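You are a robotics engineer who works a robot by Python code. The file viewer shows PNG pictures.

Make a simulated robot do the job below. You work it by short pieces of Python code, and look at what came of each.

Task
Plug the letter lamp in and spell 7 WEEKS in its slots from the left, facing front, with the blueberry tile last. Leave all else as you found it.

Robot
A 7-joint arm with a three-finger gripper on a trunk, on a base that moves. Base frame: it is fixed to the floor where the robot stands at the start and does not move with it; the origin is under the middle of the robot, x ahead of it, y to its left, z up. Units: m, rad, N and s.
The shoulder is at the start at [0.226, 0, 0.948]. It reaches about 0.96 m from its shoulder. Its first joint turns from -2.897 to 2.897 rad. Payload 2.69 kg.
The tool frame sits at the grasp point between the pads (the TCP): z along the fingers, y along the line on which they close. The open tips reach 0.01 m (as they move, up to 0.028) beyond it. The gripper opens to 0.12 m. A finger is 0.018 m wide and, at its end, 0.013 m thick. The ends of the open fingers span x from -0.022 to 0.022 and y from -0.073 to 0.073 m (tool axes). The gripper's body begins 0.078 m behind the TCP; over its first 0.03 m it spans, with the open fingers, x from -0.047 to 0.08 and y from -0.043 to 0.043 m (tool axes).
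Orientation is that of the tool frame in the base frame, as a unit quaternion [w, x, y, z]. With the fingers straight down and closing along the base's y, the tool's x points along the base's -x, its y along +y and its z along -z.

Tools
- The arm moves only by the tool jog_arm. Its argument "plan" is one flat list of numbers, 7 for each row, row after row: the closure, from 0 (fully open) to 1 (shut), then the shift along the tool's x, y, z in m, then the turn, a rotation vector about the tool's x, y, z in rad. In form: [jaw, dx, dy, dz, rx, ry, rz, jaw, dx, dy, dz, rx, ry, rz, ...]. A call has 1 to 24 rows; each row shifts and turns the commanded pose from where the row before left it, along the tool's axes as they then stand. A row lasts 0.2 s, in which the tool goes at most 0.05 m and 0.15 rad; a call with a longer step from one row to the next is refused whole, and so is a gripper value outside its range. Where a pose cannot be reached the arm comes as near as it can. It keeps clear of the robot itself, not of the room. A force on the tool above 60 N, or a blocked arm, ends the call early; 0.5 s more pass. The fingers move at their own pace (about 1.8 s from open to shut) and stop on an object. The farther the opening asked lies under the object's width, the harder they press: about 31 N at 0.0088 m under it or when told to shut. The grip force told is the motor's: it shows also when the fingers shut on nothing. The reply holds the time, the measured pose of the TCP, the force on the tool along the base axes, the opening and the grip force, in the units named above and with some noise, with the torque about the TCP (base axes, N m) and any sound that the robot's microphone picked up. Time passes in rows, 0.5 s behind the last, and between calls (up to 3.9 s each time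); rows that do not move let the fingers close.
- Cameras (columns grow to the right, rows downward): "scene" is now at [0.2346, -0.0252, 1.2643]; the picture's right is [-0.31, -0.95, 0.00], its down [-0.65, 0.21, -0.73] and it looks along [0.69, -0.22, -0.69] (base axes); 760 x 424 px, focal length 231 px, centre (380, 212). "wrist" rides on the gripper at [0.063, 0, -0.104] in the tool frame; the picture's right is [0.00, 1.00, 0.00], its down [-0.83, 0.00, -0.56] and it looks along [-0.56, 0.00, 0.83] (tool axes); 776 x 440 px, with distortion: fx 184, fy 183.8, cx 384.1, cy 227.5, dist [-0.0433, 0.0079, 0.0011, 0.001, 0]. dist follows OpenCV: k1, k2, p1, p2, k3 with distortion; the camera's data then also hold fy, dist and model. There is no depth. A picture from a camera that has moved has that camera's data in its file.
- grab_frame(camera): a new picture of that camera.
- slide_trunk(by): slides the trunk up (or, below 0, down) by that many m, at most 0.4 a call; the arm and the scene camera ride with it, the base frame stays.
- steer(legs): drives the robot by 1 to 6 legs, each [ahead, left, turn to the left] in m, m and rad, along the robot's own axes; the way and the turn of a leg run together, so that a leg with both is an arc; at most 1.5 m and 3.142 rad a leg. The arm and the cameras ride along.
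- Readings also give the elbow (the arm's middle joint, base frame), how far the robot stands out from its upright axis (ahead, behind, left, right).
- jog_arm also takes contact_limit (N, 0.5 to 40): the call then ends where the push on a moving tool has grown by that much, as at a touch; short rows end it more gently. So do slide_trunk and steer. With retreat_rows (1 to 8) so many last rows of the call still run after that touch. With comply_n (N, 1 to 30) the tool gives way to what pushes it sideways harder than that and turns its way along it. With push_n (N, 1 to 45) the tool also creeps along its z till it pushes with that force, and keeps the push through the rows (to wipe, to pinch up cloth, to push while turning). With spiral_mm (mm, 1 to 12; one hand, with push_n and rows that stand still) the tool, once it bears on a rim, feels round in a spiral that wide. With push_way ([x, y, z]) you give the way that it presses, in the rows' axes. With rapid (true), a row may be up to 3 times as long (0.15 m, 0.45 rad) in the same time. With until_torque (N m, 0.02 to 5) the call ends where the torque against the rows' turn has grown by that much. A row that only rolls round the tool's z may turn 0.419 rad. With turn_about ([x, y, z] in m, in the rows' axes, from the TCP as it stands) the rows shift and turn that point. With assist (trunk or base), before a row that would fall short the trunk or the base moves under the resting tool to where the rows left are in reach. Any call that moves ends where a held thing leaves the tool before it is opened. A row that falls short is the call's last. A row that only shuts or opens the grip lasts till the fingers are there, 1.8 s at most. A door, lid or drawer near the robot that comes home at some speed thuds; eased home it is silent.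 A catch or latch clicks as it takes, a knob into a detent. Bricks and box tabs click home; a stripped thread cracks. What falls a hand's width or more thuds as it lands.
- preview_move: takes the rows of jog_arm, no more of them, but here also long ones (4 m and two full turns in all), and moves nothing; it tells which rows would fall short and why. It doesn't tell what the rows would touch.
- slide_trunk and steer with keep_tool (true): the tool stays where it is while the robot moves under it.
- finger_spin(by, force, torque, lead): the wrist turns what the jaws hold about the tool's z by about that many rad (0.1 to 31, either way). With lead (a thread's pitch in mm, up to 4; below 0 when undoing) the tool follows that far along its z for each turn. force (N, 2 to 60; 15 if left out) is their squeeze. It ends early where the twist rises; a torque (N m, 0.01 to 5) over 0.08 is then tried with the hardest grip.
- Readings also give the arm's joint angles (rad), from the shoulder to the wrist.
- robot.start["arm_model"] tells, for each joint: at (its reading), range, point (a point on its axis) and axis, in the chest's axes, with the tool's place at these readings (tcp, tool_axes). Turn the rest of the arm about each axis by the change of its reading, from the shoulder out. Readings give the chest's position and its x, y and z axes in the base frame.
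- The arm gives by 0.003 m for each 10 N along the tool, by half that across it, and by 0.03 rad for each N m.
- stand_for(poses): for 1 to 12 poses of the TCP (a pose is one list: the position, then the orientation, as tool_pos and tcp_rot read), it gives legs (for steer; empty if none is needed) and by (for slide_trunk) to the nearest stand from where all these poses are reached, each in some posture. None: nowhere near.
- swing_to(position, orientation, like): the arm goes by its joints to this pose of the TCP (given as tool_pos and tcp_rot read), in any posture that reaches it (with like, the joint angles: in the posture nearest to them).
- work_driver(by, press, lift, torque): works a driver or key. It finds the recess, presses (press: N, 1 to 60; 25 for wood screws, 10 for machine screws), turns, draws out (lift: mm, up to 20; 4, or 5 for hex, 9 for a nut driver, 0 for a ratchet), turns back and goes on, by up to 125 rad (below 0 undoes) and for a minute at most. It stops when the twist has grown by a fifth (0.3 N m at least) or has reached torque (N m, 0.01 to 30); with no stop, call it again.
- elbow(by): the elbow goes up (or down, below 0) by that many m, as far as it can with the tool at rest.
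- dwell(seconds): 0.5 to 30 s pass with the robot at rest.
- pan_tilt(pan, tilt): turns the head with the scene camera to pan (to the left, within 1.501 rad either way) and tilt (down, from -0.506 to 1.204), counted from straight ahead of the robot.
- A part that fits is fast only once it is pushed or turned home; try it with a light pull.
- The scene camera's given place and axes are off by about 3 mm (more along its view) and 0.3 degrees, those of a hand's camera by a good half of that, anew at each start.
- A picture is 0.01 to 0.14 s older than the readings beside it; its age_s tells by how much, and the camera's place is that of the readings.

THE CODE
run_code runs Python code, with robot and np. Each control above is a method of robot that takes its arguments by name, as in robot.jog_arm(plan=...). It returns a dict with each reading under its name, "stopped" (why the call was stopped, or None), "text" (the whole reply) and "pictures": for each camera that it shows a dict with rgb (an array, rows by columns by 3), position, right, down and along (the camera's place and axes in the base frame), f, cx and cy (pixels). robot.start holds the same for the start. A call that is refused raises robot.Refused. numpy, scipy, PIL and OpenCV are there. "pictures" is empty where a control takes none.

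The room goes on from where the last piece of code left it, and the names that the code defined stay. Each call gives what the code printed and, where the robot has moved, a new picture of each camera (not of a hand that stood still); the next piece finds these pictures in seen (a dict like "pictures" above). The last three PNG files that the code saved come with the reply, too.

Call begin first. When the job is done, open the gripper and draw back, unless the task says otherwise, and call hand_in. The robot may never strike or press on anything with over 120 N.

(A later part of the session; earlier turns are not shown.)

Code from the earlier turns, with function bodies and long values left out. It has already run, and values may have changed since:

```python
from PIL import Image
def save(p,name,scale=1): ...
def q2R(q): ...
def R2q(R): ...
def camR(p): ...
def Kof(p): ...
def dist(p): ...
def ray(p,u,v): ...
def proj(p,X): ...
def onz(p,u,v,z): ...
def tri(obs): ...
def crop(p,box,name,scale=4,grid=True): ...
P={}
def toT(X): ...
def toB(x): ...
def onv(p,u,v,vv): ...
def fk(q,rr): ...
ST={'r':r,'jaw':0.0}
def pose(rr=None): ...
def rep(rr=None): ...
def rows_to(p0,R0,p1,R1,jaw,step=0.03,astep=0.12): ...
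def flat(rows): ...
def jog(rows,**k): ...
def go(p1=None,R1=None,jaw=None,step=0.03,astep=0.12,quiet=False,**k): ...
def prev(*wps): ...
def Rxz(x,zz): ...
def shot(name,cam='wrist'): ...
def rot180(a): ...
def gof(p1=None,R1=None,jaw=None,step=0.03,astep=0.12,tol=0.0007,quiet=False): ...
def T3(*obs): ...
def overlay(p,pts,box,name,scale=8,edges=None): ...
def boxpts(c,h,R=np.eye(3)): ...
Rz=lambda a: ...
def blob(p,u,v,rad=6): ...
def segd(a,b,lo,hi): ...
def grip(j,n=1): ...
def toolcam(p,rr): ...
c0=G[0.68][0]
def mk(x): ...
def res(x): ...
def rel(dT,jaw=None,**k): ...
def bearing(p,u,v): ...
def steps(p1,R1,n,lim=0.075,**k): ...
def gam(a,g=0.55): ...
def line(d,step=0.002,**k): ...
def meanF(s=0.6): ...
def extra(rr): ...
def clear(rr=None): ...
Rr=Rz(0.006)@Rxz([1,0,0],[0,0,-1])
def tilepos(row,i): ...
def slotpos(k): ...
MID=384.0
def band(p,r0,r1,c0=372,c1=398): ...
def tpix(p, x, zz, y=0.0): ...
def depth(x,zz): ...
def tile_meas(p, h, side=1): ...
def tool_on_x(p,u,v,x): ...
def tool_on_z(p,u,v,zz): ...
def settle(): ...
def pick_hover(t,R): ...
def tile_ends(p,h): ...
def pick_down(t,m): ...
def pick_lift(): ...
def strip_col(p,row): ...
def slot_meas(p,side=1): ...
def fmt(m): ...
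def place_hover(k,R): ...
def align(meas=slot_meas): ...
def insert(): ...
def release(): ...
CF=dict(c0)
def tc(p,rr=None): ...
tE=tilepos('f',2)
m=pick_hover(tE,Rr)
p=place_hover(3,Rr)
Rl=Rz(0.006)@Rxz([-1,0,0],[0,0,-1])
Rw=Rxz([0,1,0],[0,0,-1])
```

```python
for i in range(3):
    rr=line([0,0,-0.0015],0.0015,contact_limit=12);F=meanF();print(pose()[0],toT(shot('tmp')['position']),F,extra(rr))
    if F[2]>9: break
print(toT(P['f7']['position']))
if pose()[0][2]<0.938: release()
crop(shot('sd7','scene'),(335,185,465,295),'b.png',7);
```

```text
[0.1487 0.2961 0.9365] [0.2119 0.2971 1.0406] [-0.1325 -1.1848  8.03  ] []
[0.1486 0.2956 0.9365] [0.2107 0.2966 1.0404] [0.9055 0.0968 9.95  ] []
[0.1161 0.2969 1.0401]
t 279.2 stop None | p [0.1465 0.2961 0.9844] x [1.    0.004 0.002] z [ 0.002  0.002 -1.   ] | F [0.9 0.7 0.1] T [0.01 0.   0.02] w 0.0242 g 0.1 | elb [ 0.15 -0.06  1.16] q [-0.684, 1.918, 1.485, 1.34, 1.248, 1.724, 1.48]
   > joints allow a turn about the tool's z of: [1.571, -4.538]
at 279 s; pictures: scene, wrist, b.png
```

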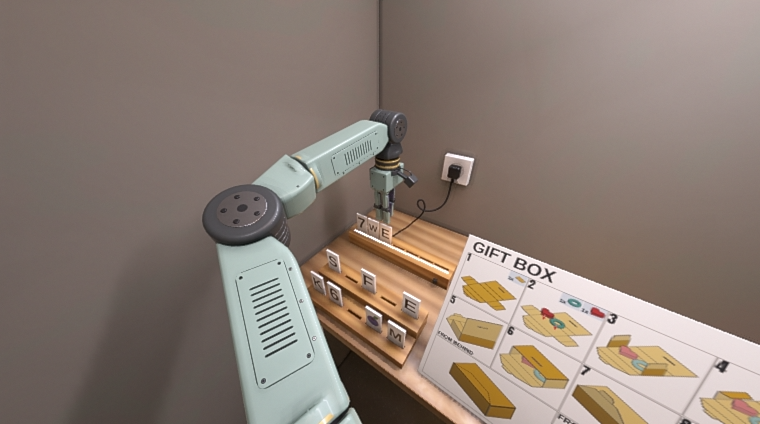

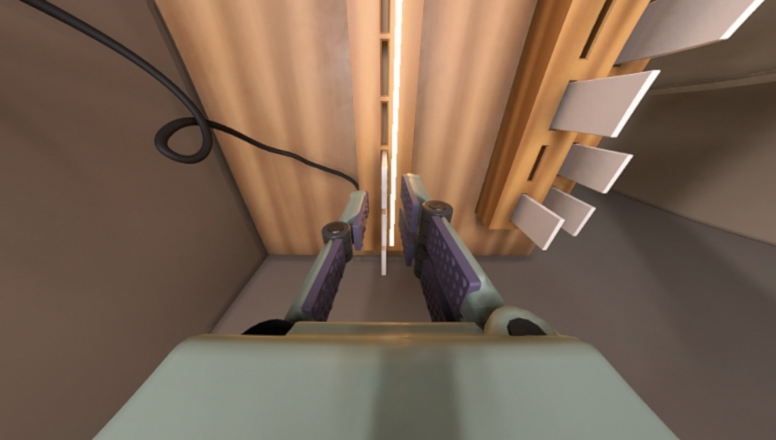

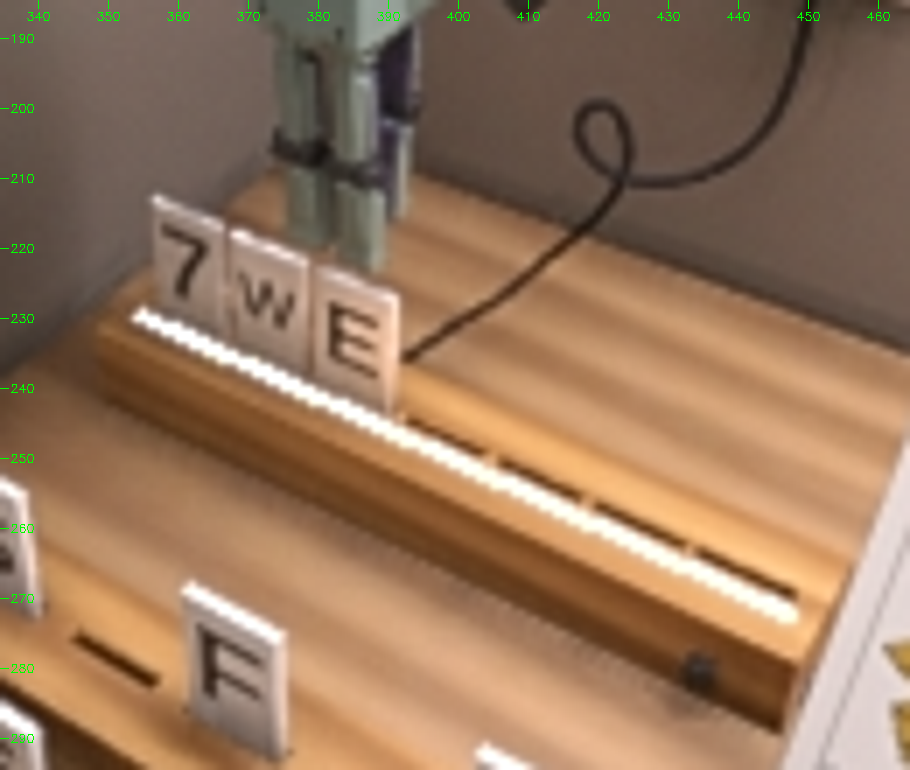

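```python
go([0.21,0.2,1.0],Rr,quiet=True)
ok=steps([0.21,0.2,1.0],Rw,1) and steps([0.21,0.2,1.0],Rl,1)
gof([0.30,0.12,0.985],Rl);print(clear())
s=shot('sl','scene');crop(s,(350,150,490,330),'a.png',6);
```

```text
t 283.7 stop None | p [0.2106 0.1997 0.9958] x [-0.003  1.    -0.003] z [-0.001 -0.003 -1.   ] | F [ 0.4  0.3 -1. ] T [ 0.04 -0.01 -0.02] w 0.0242 g 0.0 | elb [ 0.13 -0.15  1.17] q [-0.949, 1.957, 1.339, 1.789, 1.14, 1.7, -0.305]
   > joints allow a turn about the tool's z of: [3.316, -2.793]
{'tiles': 0.257, 'board': 0.195, 'wall': 0.169}
t 286.9 stop None | p [0.2102 0.1998 1.0013] x [-1.    -0.008 -0.002] z [ 0.002  0.002 -1.   ] | F [-1.1 -0.3  0.2] T [-0.01 -0.   -0.02] w 0.0242 g 0.0 | elb [ 0.14 -0.15  1.18] q [-0.958, 1.981, 1.344, 1.784, 1.117, 1.688, -1.871]
   > joints allow a turn about the tool's z of: [4.887, -1.222]
{'tiles': 0.258, 'board': 0.196, 'wall': 0.172}
t 289.1 stop None | p [0.2992 0.1193 0.9867] x [-1.    -0.006  0.002] z [-0.002  0.    -1.   ] | F [0.6 0.3 0.4] T [ 0.   -0.04 -0.02] w 0.0242 g 0.0 | elb [ 0.13 -0.2   1.17] q [-1.087, 1.932, 1.173, 2.175, 1.051, 1.67, -2.152]
   > joints allow a turn about the tool's z of: [5.236, -0.873]
{'tiles': 0.265, 'board': 0.104, 'wall': 0.165}
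at 289 s; pictures: scene, wrist, a.png
```

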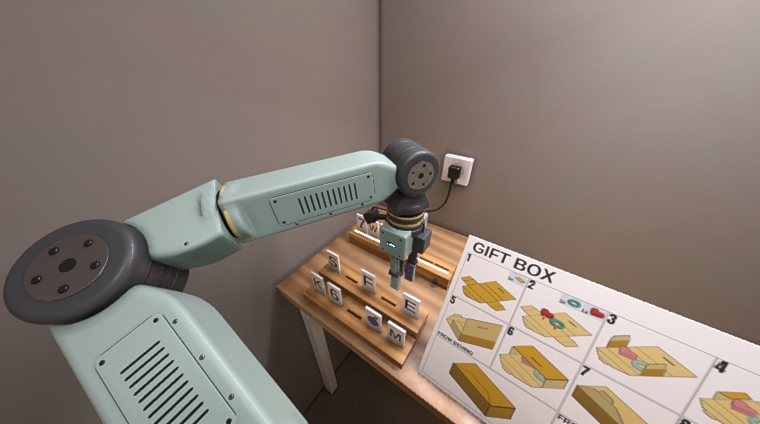

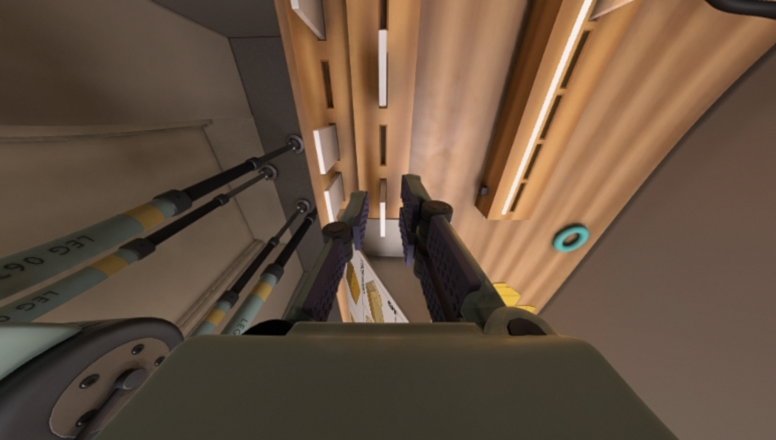

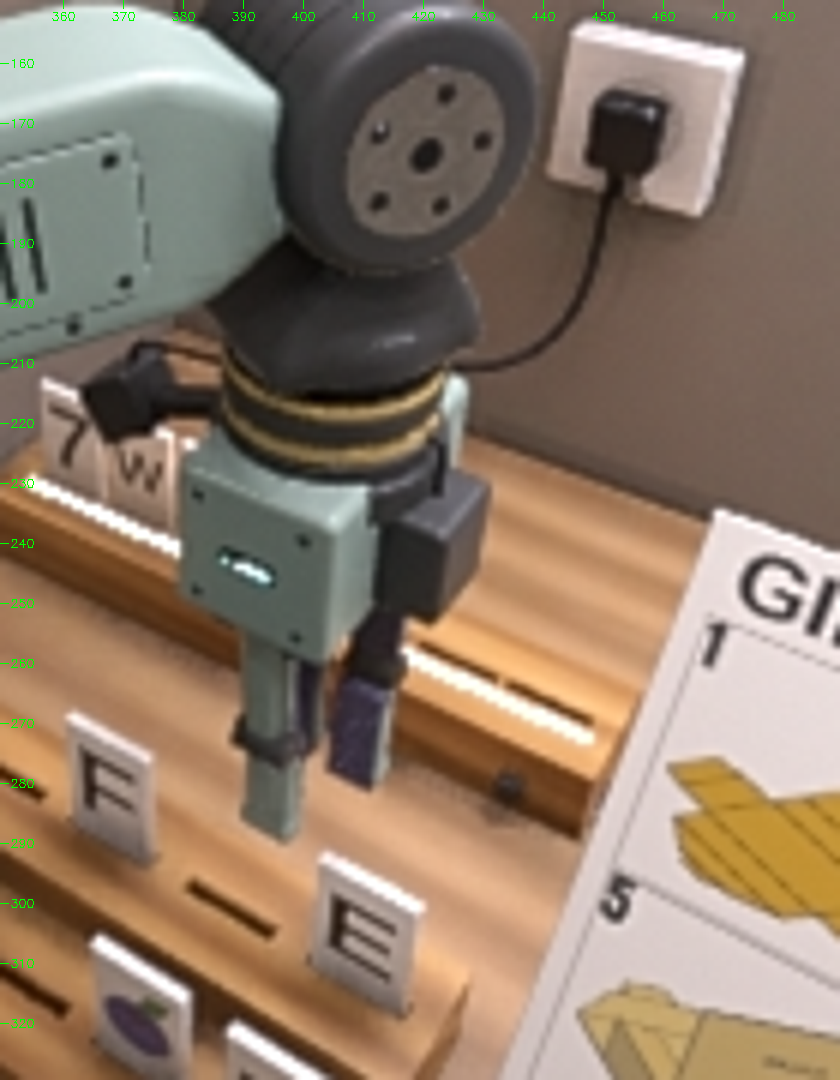

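```python
tE2=tilepos('b',4)
grip(0.78)
rr=go(tE2+[0,0,0.047],Rl,step=0.005,contact_limit=3);settle();print(clear())
p=shot('ph');m=tile_meas(p,pose()[0][2]-tE2[2]);print(m,tile_ends(p,pose()[0][2]-tE2[2]))
crop(p,(350,130,420,260),'a.png',7);crop(shot('sl','scene'),(350,150,490,330),'b.png',5);
```

```text
t 291.7 stop None | p [0.333  0.1186 0.9807] x [-1.    -0.006 -0.   ] z [ 0.     0.002 -1.   ] | F [ 0.3 -0.8  0.2] T [-0.   -0.01  0.02] w 0.0267 g 0.0 | elb [ 0.14 -0.18  1.18] q [-1.047, 1.957, 1.171, 2.227, 1.026, 1.627, -2.241]
   > joints allow a turn about the tool's z of: [5.411, -0.873]
{'tiles': 0.264, 'board': 0.072, 'wall': 0.169}
[[-0.0007  0.0048]
 [-0.0007  0.0048]] [ 0.0197 -0.0199]
at 292 s; pictures: scene, wrist, a.png, b.png
```

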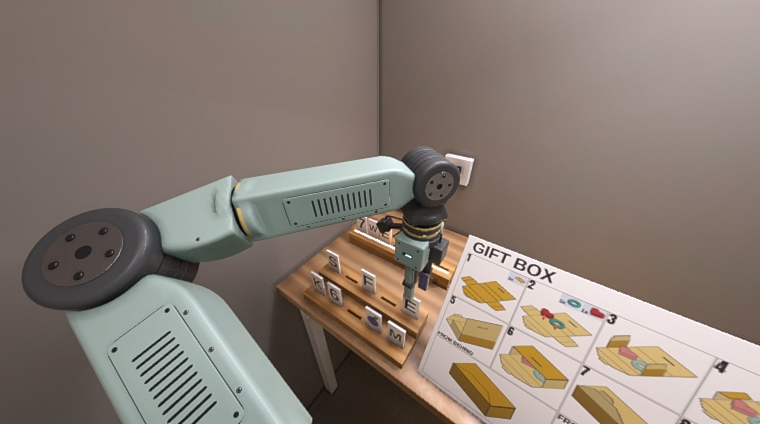

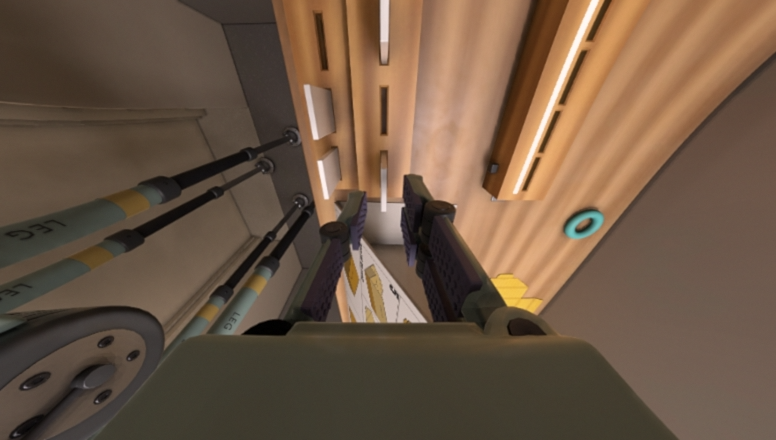

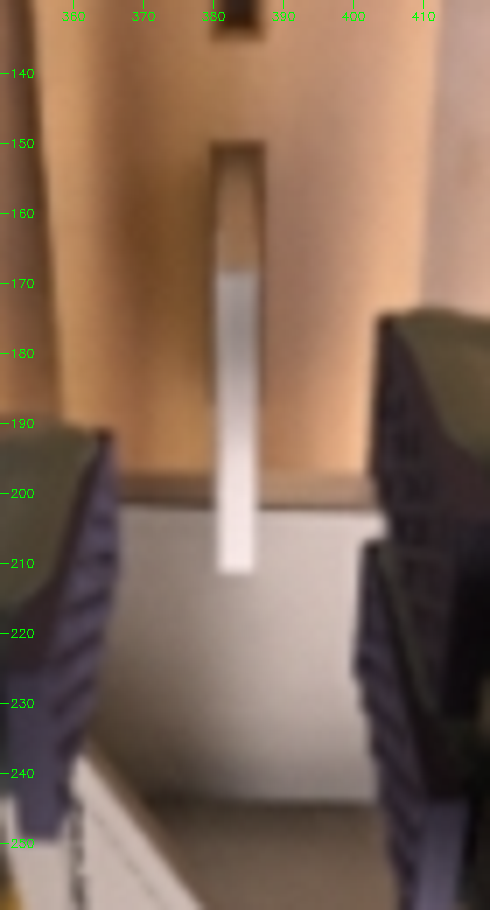

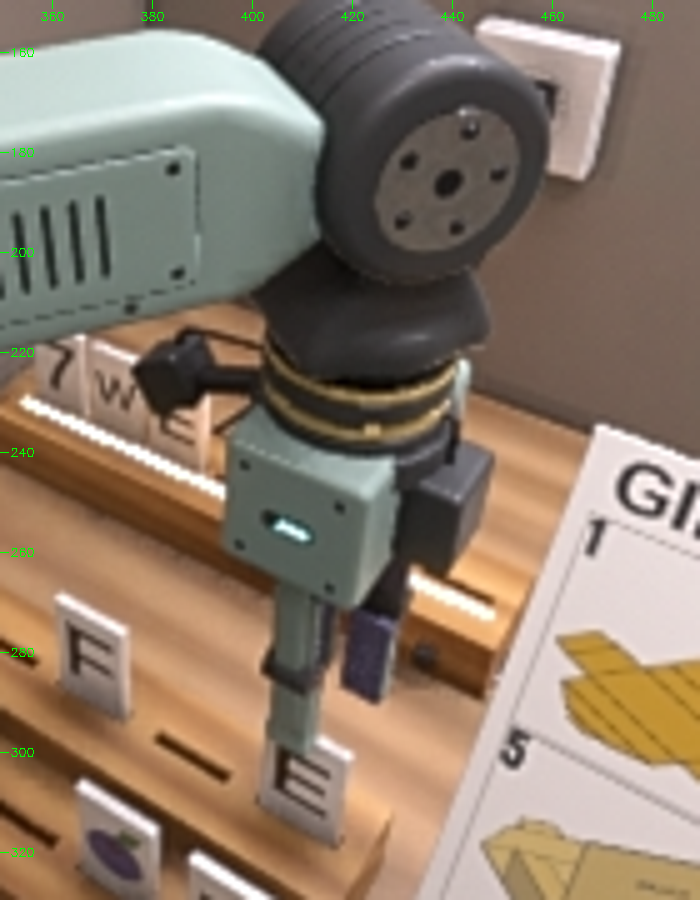

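```python
pick_down(tE2,m);pick_lift()
Image.fromarray(np.hstack([crop(P[k],(350,130,420,260),None,6) for k in('ph','pd','pl')])).save('a.png')
```

```text
ends [ 0.0197 -0.0199]
down [0.332  0.1185 0.94  ] [0.0005 0.0046 0.0004 0.0045]
ends [ 0.0192 -0.0204]
closed [0.0166 0.3673 0.1   ] 0.005
t 299.6 stop None | p [0.3333 0.1188 0.9685] x [-1.    -0.004  0.005] z [-0.005  0.005 -1.   ] | F [-0.4 -0.1  0.2] T [ 0.01 -0.    0.  ] w 0.005 g 29.4 | elb [ 0.13 -0.18  1.17] q [-1.047, 1.946, 1.192, 2.25, 1.054, 1.606, -2.253]
   > joints allow a turn about the tool's z of: [5.411, -0.873]
[ 0.2594 -0.3194 -0.09  ]
at 300 s; pictures: scene, wrist, a.png
```

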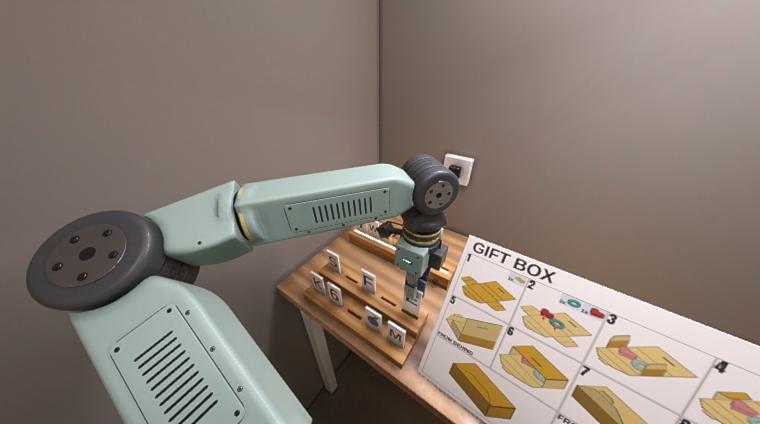

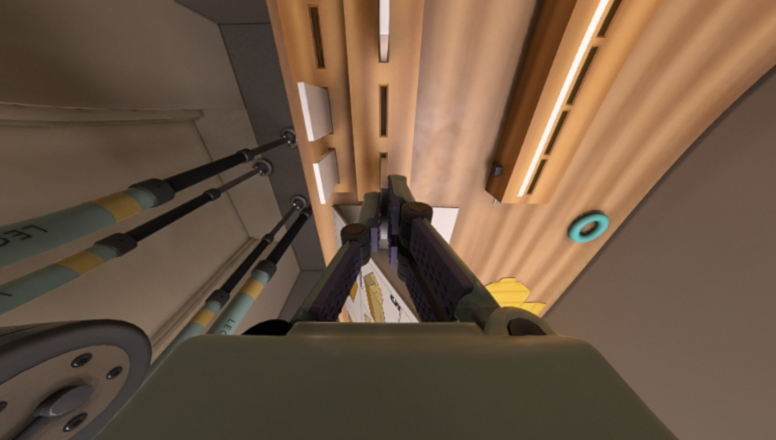

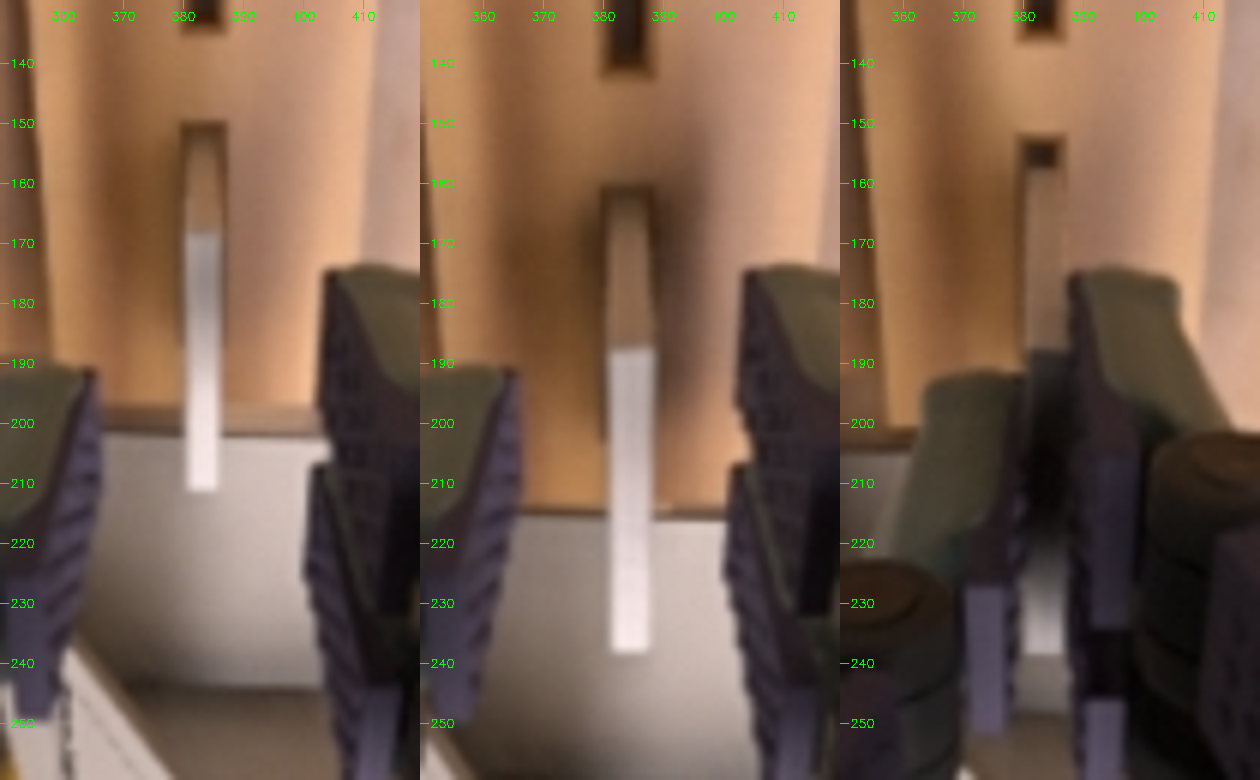

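```python
go([0.31,0.125,1.035],Rl,step=0.01,contact_limit=4,quiet=True)
assert steps([0.24,0.24,1.035],Rl,1,lim=0.07)
p=place_hover(4,Rl)
crop(p,(355,40,415,200),'a.png',7);
```

```text
t 304.8 stop None | p [0.24   0.2383 1.0358] x [-1.    -0.006  0.   ] z [-0.    -0.002 -1.   ] | F [-0.1 -0.  -0.9] T [0.02 0.   0.03] w 0.005 g 29.7 | elb [ 0.15 -0.1   1.18] q [-0.801, 1.995, 1.309, 1.656, 1.115, 1.773, -1.925]
   > joints allow a turn about the tool's z of: [4.887, -1.047]
{'tiles': 0.248, 'board': 0.176, 'wall': 0.184}
t 306.9 stop None | p [0.1967 0.296  1.0341] x [-1.    -0.006 -0.002] z [ 0.002 -0.    -1.   ] | F [ 0.   0.5 -0.3] T [ 0.01  0.02 -0.01] w 0.005 g 29.0 | elb [ 0.16 -0.05  1.18] q [-0.644, 1.981, 1.412, 1.361, 1.192, 1.799, -1.761]
   > joints allow a turn about the tool's z of: [4.712, -1.222]
{'tiles': 0.232, 'board': 0.242, 'wall': 0.197}
t 311.6 stop None | p [0.195  0.2963 0.9649] x [-1.    -0.006  0.   ] z [ 0.  0. -1.] | F [-1.4 -0.4  0.2] T [-0.02  0.01  0.03] w 0.005 g 29.3 | elb [ 0.15 -0.06  1.15] q [-0.681, 1.895, 1.477, 1.482, 1.253, 1.689, -1.801]
   > mean force: [-0.16, -0.14, -0.18]
at 312 s; pictures: scene, wrist, a.png
```

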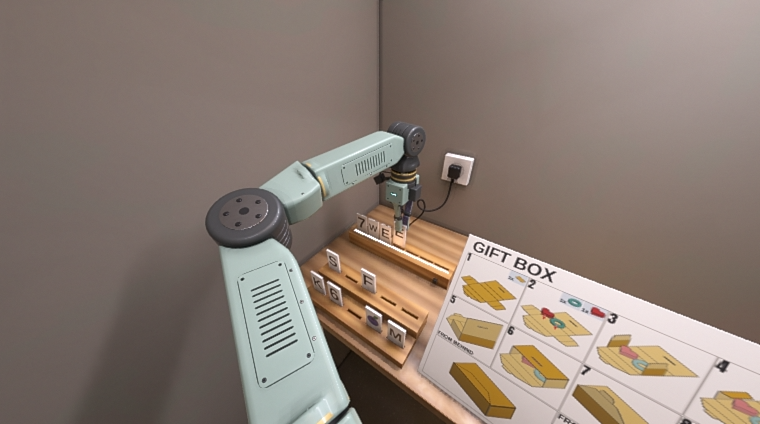

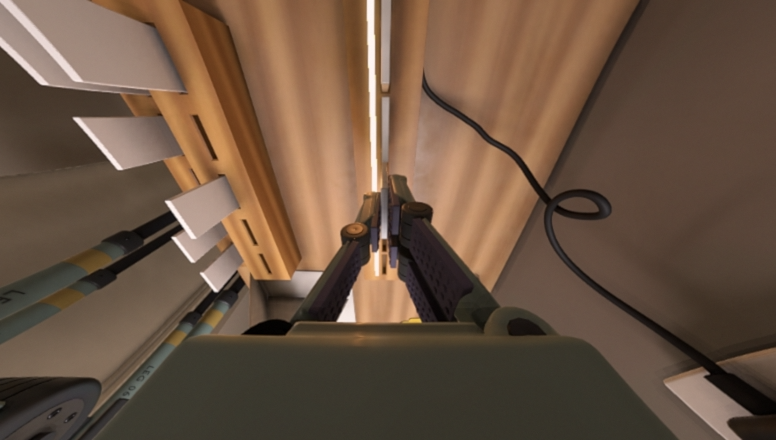

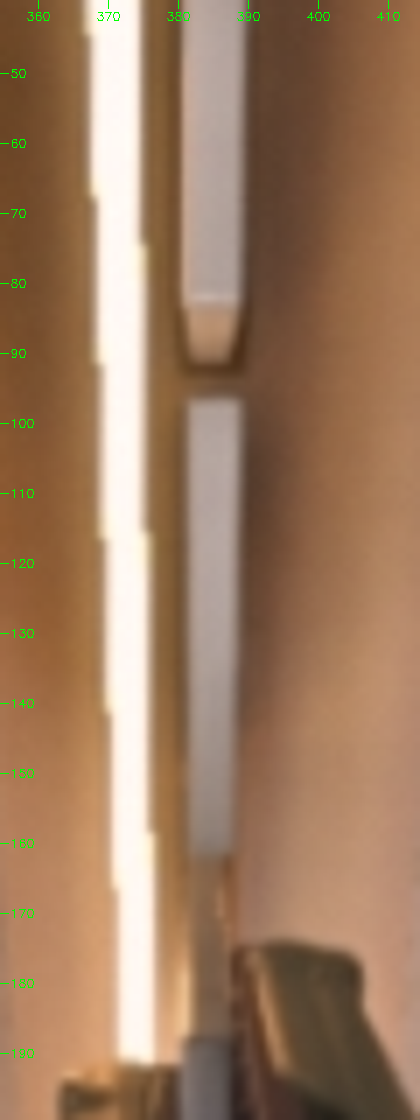

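```python
def edge_row(p,r0,sgn,ch=2,rad=4,cols=(383,387)):
    g=p['rgb'][:,cols[0]:cols[1],ch].astype(float).mean(1);d=sgn*np.diff(g);w=np.clip(d[r0-rad:r0+rad],0,None)**3
    return (w*(np.arange(r0-rad,r0+rad)+0.5)).sum()/w.sum()
xbE=tool_on_z(P['pl'],384,157.3,ST['h']+0.08)[0];print(xbE)
def meas_left(p):
    z_=pose()[0][2];h=z_-0.8655;hn=z_-0.9305
    ys=[]
    for row in (110,150):
        c,w=band(p,row-5,row+6,360,381);ys.append((tool_on_z(p,c,row,h),tool_on_z(p,MID,row,h)))
    off=[a[1]-b[1]+0.0117 for a,b in ys];xs=[a[0] for a,b in ys]
    yaw=(off[0]-off[1])/(xs[0]-xs[1]);y0=off[1]-yaw*xs[1]*0.5
    rf=edge_row(p,int(round(tpix(p,0.0665,hn)[1])),1);rn=edge_row(p,int(round(tpix(p,0.0265,hn)[1])),-1);rb=edge_row(p,int(round(tpix(p,0.0733,h)[1])),-1,rad=3)
    xf=tool_on_z(p,384,rf,hn)[0];xn=tool_on_z(p,384,rn,hn)[0];xw=tool_on_z(p,384,rb,h)[0]
    c,w=band(p,125,135,377,395)
    est=[xf-0.0468,xn-0.0068,xw-0.0536]
    return dict(dx=np.mean([est[0],est[2]])-xbE,dy=y0,yaw=yaw,e0=est[0],e1=est[1],e2=est[2],ny=(c-MID)*depth(0.047,hn)/184)
print(fmt(meas_left(P['sh'])))
```

```text
0.019620485690308345
{'dx': 0.0016, 'dy': 0.0003, 'yaw': 0.0022, 'e0': 0.0212, 'e1': 0.0214, 'e2': 0.0211, 'ny': 0.0006}
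at 312 s; pictures: none, as the robot has not moved
```

```python
def insert():
    zf=0.8505+ST['h']+0.08
    rr=line([0,0,zf-0.006-pose()[0][2]],0.0015,contact_limit=5);F=meanF();z_=pose()[0][2];print('contact',rr['stopped'] is not None,z_,zf,F)
    if z_>zf+0.004: rep();return False
    for i in range(5):
        if F[2]>6: break
        rr=line([0,0,-0.0015],0.0015,contact_limit=12);F=meanF();print(pose()[0],F,extra(rr))
    shot('si');return F[2]>6 and pose()[0][2]<zf+0.002
align(meas_left)
if insert(): release()
crop(shot('sd7','scene'),(335,185,465,295),'b.png',7);
```

```text
{'dx': 0.0016, 'dy': 0.0003, 'yaw': 0.0021, 'e0': 0.0212, 'e1': 0.0213, 'e2': 0.0211, 'ny': 0.0006}
{'dx': -0.0006, 'dy': 0.0007, 'yaw': 0.0087, 'e0': 0.019, 'e1': 0.0195, 'e2': 0.0191, 'ny': 0.0008}
{'dx': -0.0002, 'dy': -0.0007, 'yaw': 0.0066, 'e0': 0.0194, 'e1': 0.0202, 'e2': 0.0194, 'ny': -0.0005}
contact True 0.936 0.9359999999999999 [ 0.3556 -0.3972 -0.04  ]
[0.1935 0.297  0.936 ] [ 0.3863 -0.3785  2.73  ] []
[0.1935 0.2969 0.936 ] [-0.2399  0.1007  6.21  ] []
t 325.3 stop None | p [0.193  0.2979 0.9849] x [-1.    -0.008  0.002] z [-0.002  0.002 -1.   ] | F [-0.2  1.  -0.3] T [ 0.02 -0.03  0.02] w 0.024 g 0.1 | elb [ 0.15 -0.06  1.15] q [-0.672, 1.916, 1.45, 1.445, 1.241, 1.724, -1.787]
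   > joints allow a turn about the tool's z of: [4.712, -1.222]
at 325 s; pictures: scene, wrist, b.png
```

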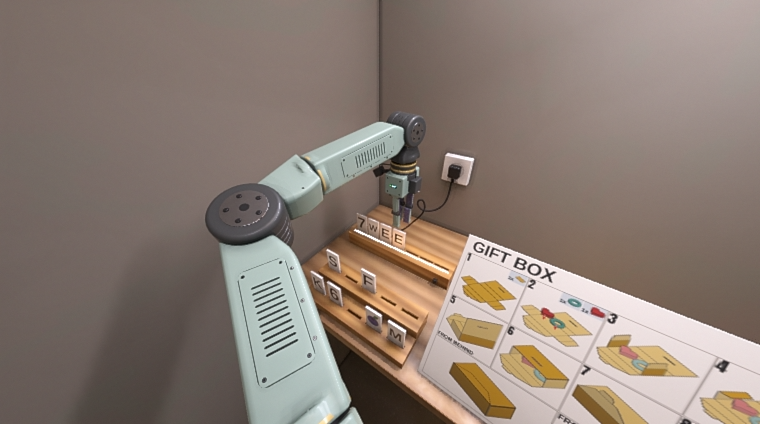

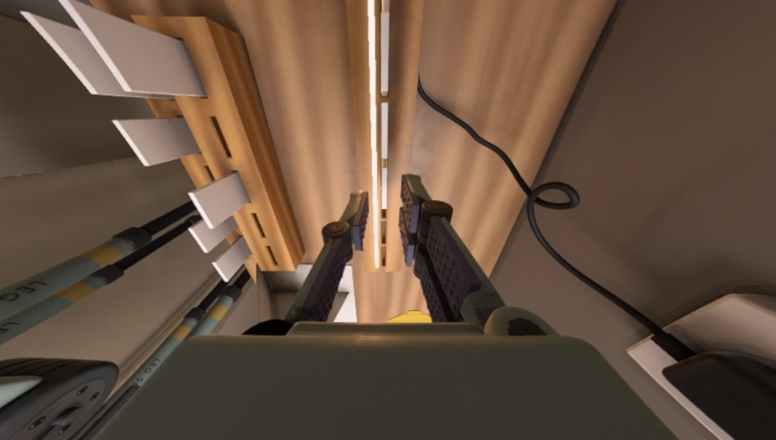

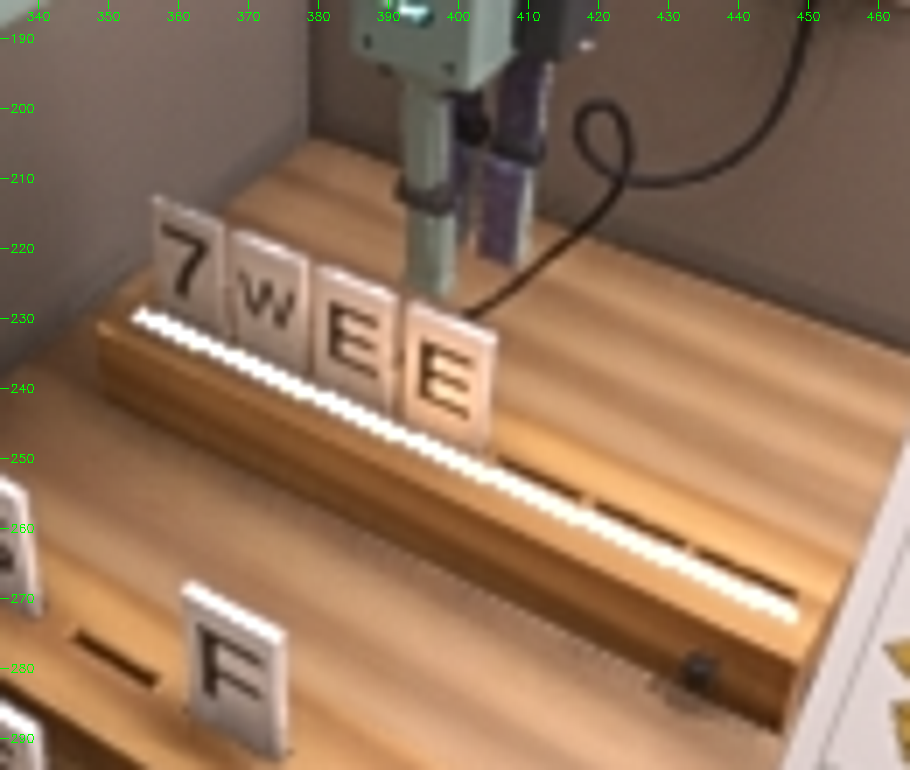

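```python
go([0.2,0.2,1.0],Rl,quiet=True)
assert steps([0.2,0.2,1.0],Rw,1) and steps([0.2,0.2,1.0],Rr,1)
tK=tilepos('f',0)
m=pick_hover(tK,Rr);pick_down(tK,m);pick_lift()
Image.fromarray(np.hstack([crop(P[k],(350,130,420,260),None,6) for k in('ph','pd','pl')])).save('a.png')
p=place_hover(5,Rr);print(fmt(slot_meas(p)))
crop(p,(360,90,410,200),'b.png',8);
```

```text
t 329.8 stop None | p [0.2002 0.1994 1.0012] x [ 0.004  1.    -0.002] z [ 0.001 -0.002 -1.   ] | F [-0.3 -0.6  0.2] T [ 0.04  0.01 -0.03] w 0.024 g 0.0 | elb [ 0.12 -0.14  1.14] q [-0.927, 1.861, 1.262, 1.761, 1.216, 1.805, -0.309]
   > joints allow a turn about the tool's z of: [3.316, -2.793]
{'tiles': 0.25, 'board': 0.206, 'wall': 0.158}
t 332.9 stop None | p [0.1999 0.1999 0.9987] x [ 1.    0.01 -0.  ] z [-0.    -0.002 -1.   ] | F [-0.3  0.  -0.6] T [-0.02  0.03 -0.01] w 0.024 g 0.0 | elb [ 0.12 -0.14  1.14] q [-0.923, 1.845, 1.253, 1.766, 1.23, 1.817, 1.241]
   > joints allow a turn about the tool's z of: [1.745, -4.363]
{'tiles': 0.247, 'board': 0.206, 'wall': 0.156}
t 335.1 stop None | p [0.0984 0.056  0.9847] x [1.    0.006 0.   ] z [ 0.     0.002 -1.   ] | F [-0.4 -0.1  0.4] T [ 0.01 -0.    0.  ] w 0.0271 g 0.1 | elb [ 0.14 -0.29  1.14] q [-1.375, 1.843, 1.253, 1.888, 1.204, 1.773, 1.578]
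   > joints allow a turn about the tool's z of: [1.396, -1.047]
{'tiles': 0.272, 'board': 0.294, 'wall': 0.132}
hover [0.1002 0.0552 0.954 ] [ 0.0003  0.0049 -0.0002  0.0053]
ends [ 0.0215 -0.0182]
down [0.1032 0.056  0.9128] [-0.0008  0.0048 -0.001   0.0049]
down [0.1024 0.0551 0.913 ] [0.0007 0.0049 0.0006 0.005 ]
down [0.102  0.0564 0.9138] [-0.      0.0048 -0.0004  0.0052]
ends [ 0.018  -0.0221]
closed [-0.3149  0.2239 -0.05  ] 0.0051
t 347.3 stop None | p [0.1023 0.056  0.9429] x [1.    0.008 0.   ] z [ 0.  0. -1.] | F [-0.4  0.1 -0.2] T [-0.01 -0.02 -0.03] w 0.0051 g 30.0 | elb [ 0.13 -0.3   1.12] q [-1.388, 1.803, 1.323, 1.951, 1.26, 1.709, 1.557]
   > joints allow a turn about the tool's z of: [1.396, -1.396]
[-0.1217  0.3545 -0.19  ]
t 352.4 stop None | p [0.2417 0.2991 1.0341] x [ 1.     0.002 -0.001] z [-0.001  0.004 -1.   ] | F [-0.3  0.  -0.3] T [ 0.03  0.01 -0.02] w 0.0051 g 29.7 | elb [ 0.17 -0.05  1.19] q [-0.627, 2.019, 1.421, 1.449, 1.136, 1.754, 1.281]
   > joints allow a turn about the tool's z of: [1.745, -4.363]
{'tiles': 0.236, 'board': 0.205, 'wall': 0.205}
t 357.8 stop None | p [0.2413 0.298  0.9631] x [ 1.     0.008 -0.004] z [-0.004 -0.001 -1.   ] | F [-0.1  0.2 -1. ] T [-0.    0.01 -0.02] w 0.0051 g 29.6 | elb [ 0.16 -0.06  1.16] q [-0.656, 1.946, 1.497, 1.573, 1.201, 1.639, 1.232]
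   > mean force: [-0.05, 0.16, -0.26]
{'dx': 0.0019, 'dy': -0.0001, 'yaw': 0.002, 'rowb': 158.9684, 'rowe': 153.6437, 'xb': 0.0179}
at 358 s; pictures: scene, wrist, a.png, b.png
```

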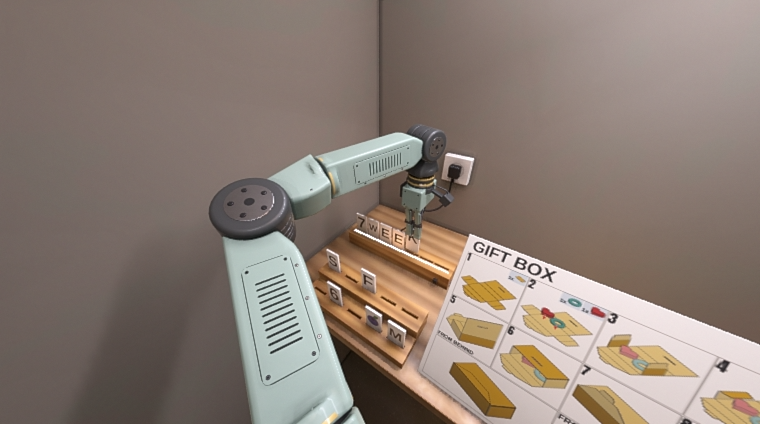

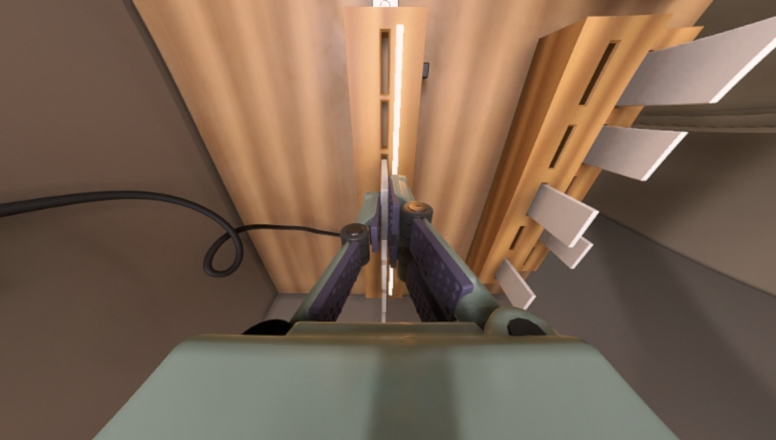

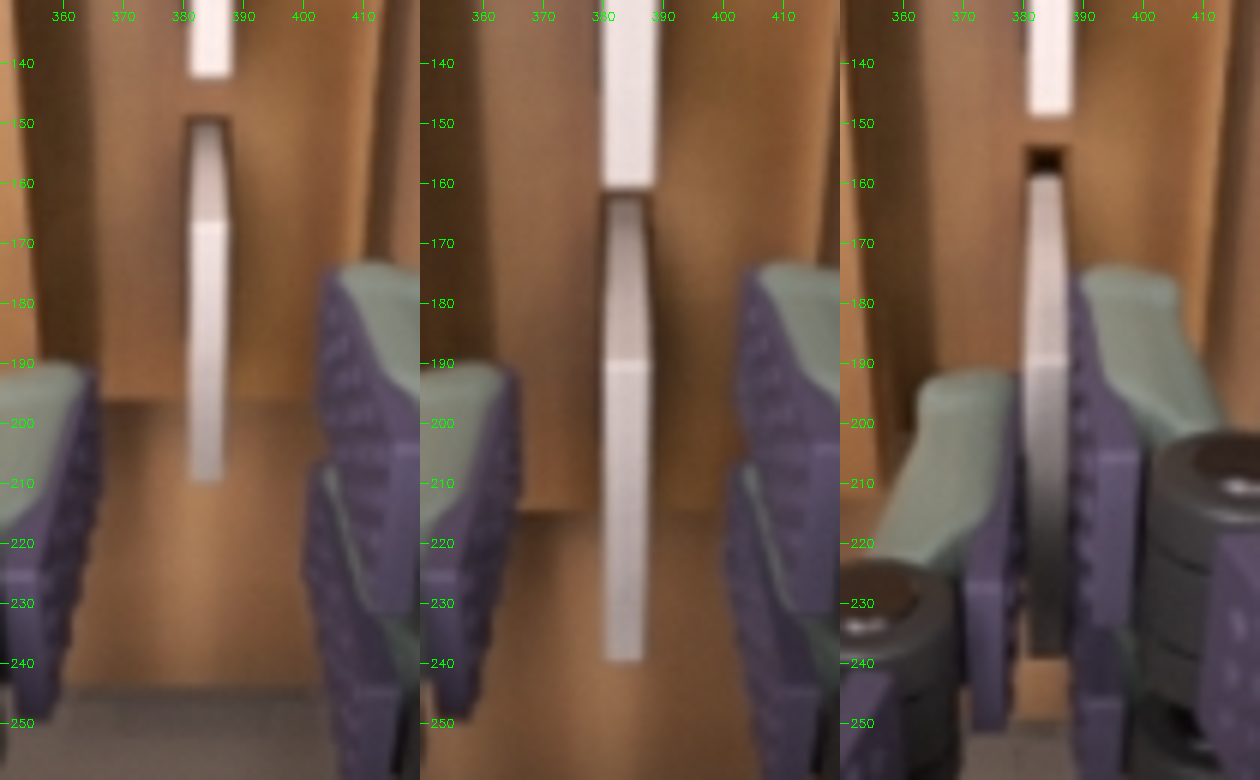

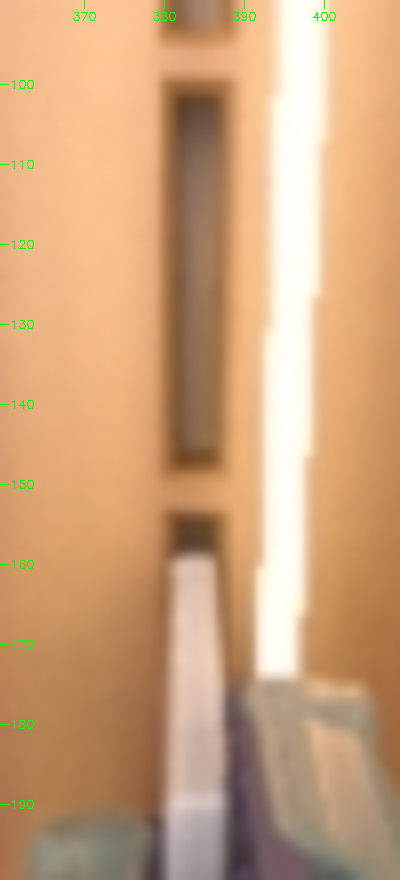

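```python
align()
assert insert()
release()
crop(shot('sd7','scene'),(335,185,465,295),'c.png',7);
tS=tilepos('b',0)
m=pick_hover(tS,Rr);pick_down(tS,m);pick_lift()
Image.fromarray(np.hstack([crop(P[k],(350,130,420,260),None,6) for k in('ph','pd','pl')])).save('a.png')
p=place_hover(6,Rr);print(fmt(slot_meas(p)))
crop(p,(360,90,410,200),'b.png',8);
```

```text
{'dx': 0.0019, 'dy': -0.0001, 'yaw': 0.0018, 'rowb': 158.9453, 'rowe': 153.6322, 'xb': 0.018}
{'dx': 0.0, 'dy': -0.0009, 'yaw': 0.0136, 'rowb': 158.9027, 'rowe': 155.761, 'xb': 0.018}
{'dx': 0.0003, 'dy': 0.0001, 'yaw': 0.0078, 'rowb': 158.926, 'rowe': 155.2873, 'xb': 0.018}
contact True 0.9361 0.9362999999999999 [-0.1581 -0.2684  0.46  ]
[0.2421 0.2981 0.936 ] [-0.4457 -0.8625  2.6   ] []
[0.242  0.2979 0.9359] [-0.4324 -0.8576  6.55  ] []
t 371.4 stop None | p [0.2437 0.2988 0.9845] x [ 1.     0.008 -0.002] z [-0.002 -0.002 -1.   ] | F [ 0.3 -0.5  0.3] T [-0.01 -0.02  0.  ] w 0.0241 g 0.1 | elb [ 0.16 -0.05  1.17] q [-0.646, 1.969, 1.471, 1.538, 1.178, 1.676, 1.241]
   > joints allow a turn about the tool's z of: [1.745, -4.189]
t 373.7 stop None | p [0.1027 0.1179 0.9823] x [1.    0.006 0.004] z [ 0.004  0.001 -1.   ] | F [ 0.4  0.5 -0.3] T [ 0.02 -0.01 -0.03] w 0.0262 g 0.1 | elb [ 0.13 -0.24  1.15] q [-1.21, 1.895, 1.332, 1.766, 1.197, 1.728, 1.548]
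   > joints allow a turn about the tool's z of: [1.396, -1.396]
{'tiles': 0.269, 'board': 0.294, 'wall': 0.134}
hover [0.0999 0.1184 0.9803] [0.0022 0.005  0.0022 0.0052]
ends [ 0.0202 -0.0201]
down [0.0978 0.1175 0.9397] [0.0015 0.0049 0.0016 0.0049]
down [0.1    0.1168 0.9397] [-0.      0.0049  0.0001  0.0047]
ends [ 0.0215 -0.0185]
closed [-0.2628 -0.0431  0.06  ] 0.0052
t 384.3 stop None | p [0.0992 0.1156 0.9672] x [ 1.    -0.005 -0.005] z [-0.005  0.005 -1.   ] | F [ 0.5 -0.3 -0.8] T [ 0.04  0.01 -0.01] w 0.0052 g 28.9 | elb [ 0.13 -0.24  1.15] q [-1.227, 1.883, 1.358, 1.794, 1.22, 1.693, 1.56]
   > joints allow a turn about the tool's z of: [1.396, -1.571]
[-0.0859  0.1945 -0.16  ]
t 389.0 stop None | p [0.2874 0.2975 1.0412] x [1.    0.008 0.   ] z [ 0.  0. -1.] | F [-0.6  0.6 -0.9] T [ 0.02  0.02 -0.04] w 0.0052 g 28.8 | elb [ 0.18 -0.04  1.19] q [-0.586, 2.033, 1.389, 1.508, 1.11, 1.763, 1.164]
   > joints allow a turn about the tool's z of: [1.92, -4.189]
{'tiles': 0.231, 'board': 0.171, 'wall': 0.212}
t 394.0 stop None | p [0.2879 0.2979 0.9602] x [ 1.    -0.003  0.004] z [ 0.004 -0.001 -1.   ] | F [ 0.  -0.2  0.2] T [0.   0.   0.01] w 0.0052 g 30.0 | elb [ 0.16 -0.04  1.16] q [-0.613, 1.936, 1.468, 1.641, 1.197, 1.644, 1.121]
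   > mean force: [0.03, 0.13, -0.35]
{'dx': -0.0012, 'dy': -0.0011, 'yaw': 0.0001, 'rowb': 155.8274, 'rowe': 154.1869, 'xb': 0.0211}
at 394 s; pictures: scene, wrist, c.png, a.png, b.png
```

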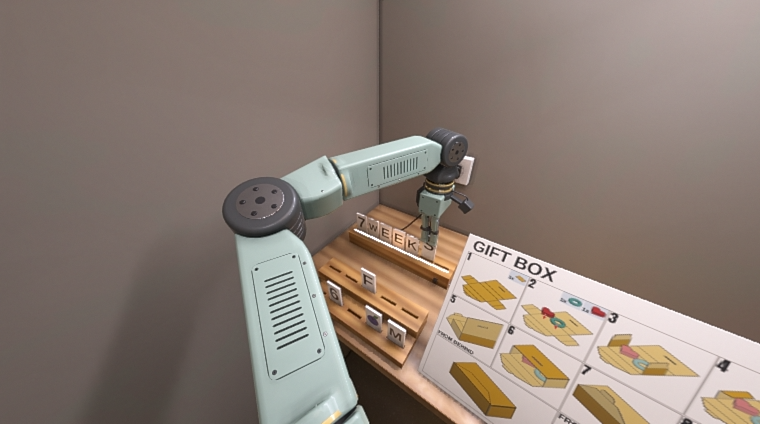

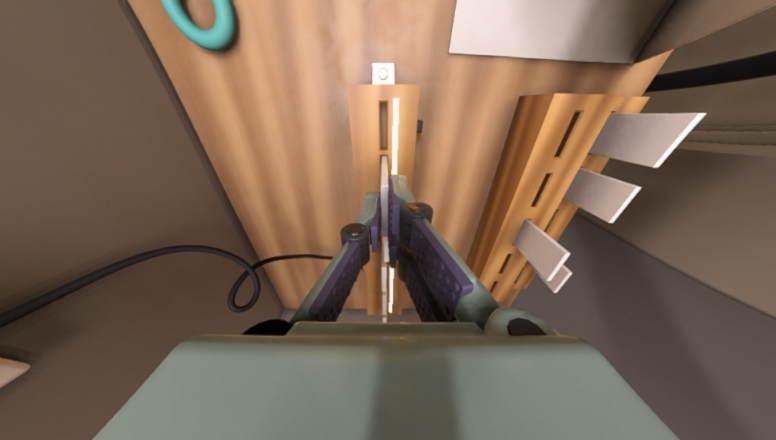

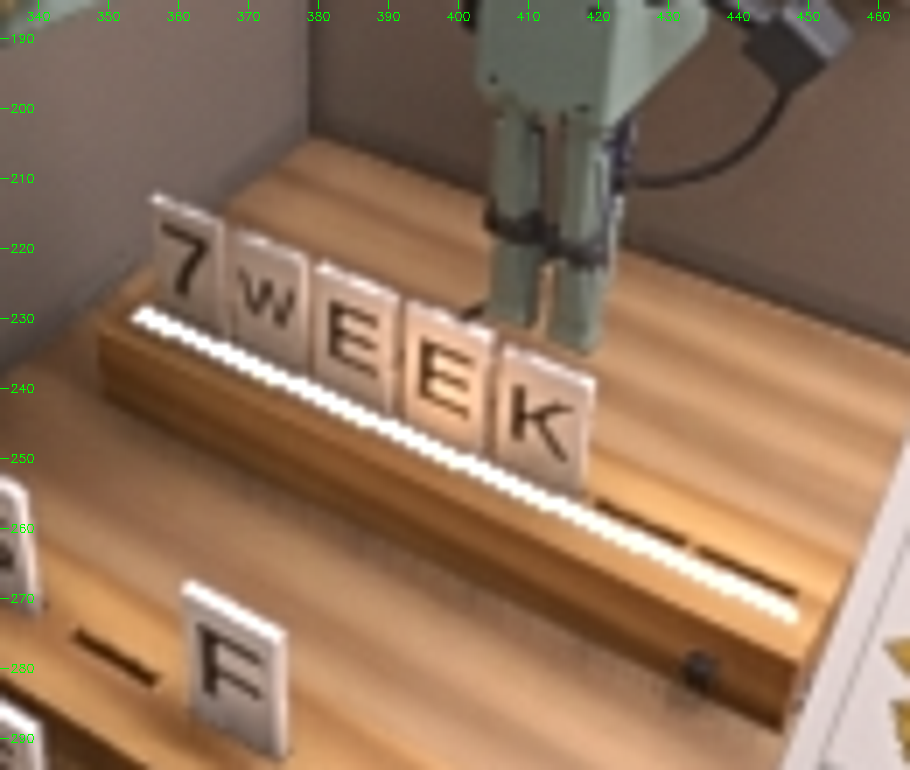

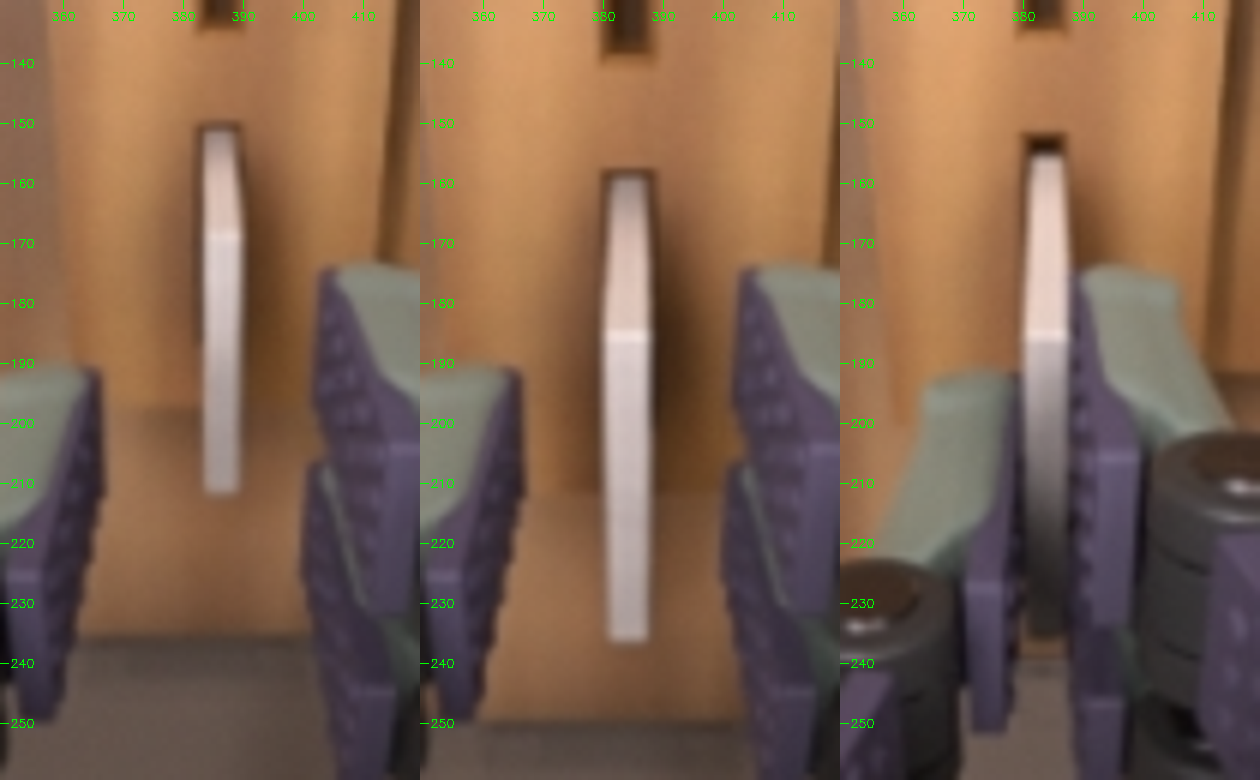

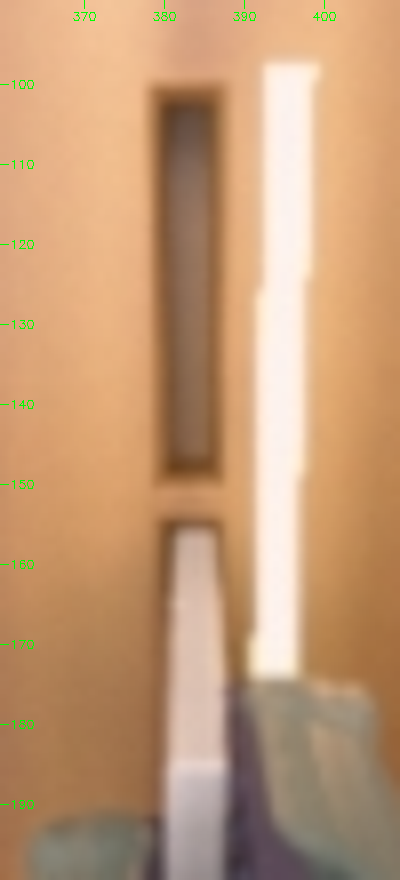

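```python
align()
assert insert()
release()
tB=tilepos('f',3)
go([0.25,0.2,0.99],Rr,quiet=True)
m=pick_hover(tB,Rr);pick_down(tB,m);pick_lift()
Image.fromarray(np.hstack([crop(P[k],(350,130,420,260),None,6) for k in('ph','pd','pl')])).save('a.png')
p0=pose()[0];go([p0[0]-0.005,p0[1],1.035],Rr,step=0.02,quiet=True)
assert steps([0.265,0.28,1.035],Rr,2,lim=0.07)
p=place_hover(7,Rr)
crop(p,(360,90,410,200),'b.png',8);
```

```text
{'dx': -0.0012, 'dy': -0.0011, 'yaw': -0.0002, 'rowb': 155.8299, 'rowe': 154.1927, 'xb': 0.0211}
{'dx': -0.0008, 'dy': -0.0002, 'yaw': -0.0023, 'rowb': 155.7446, 'rowe': 153.6256, 'xb': 0.0212}
contact True 0.9514 0.9357 [-0.1014 -0.052  -0.07  ]
t 397.8 stop None | p [0.2892 0.2983 0.9514] x [ 1.    -0.003  0.004] z [ 0.004 -0.001 -1.   ] | F [-0.5  0.  -0.6] T [ 0.02 -0.02 -0.01] w 0.0052 g 29.6 | elb [ 0.16 -0.04  1.15] q [-0.613, 1.925, 1.477, 1.651, 1.208, 1.632, 1.115]
   > mean force: [0.07, 0.09, -0.07]
Traceback (most recent call last):
  File "code64", line 3, in <module>
    assert insert()
           ~~~~~~^^
AssertionError
at 398 s; pictures: scene, wrist
```

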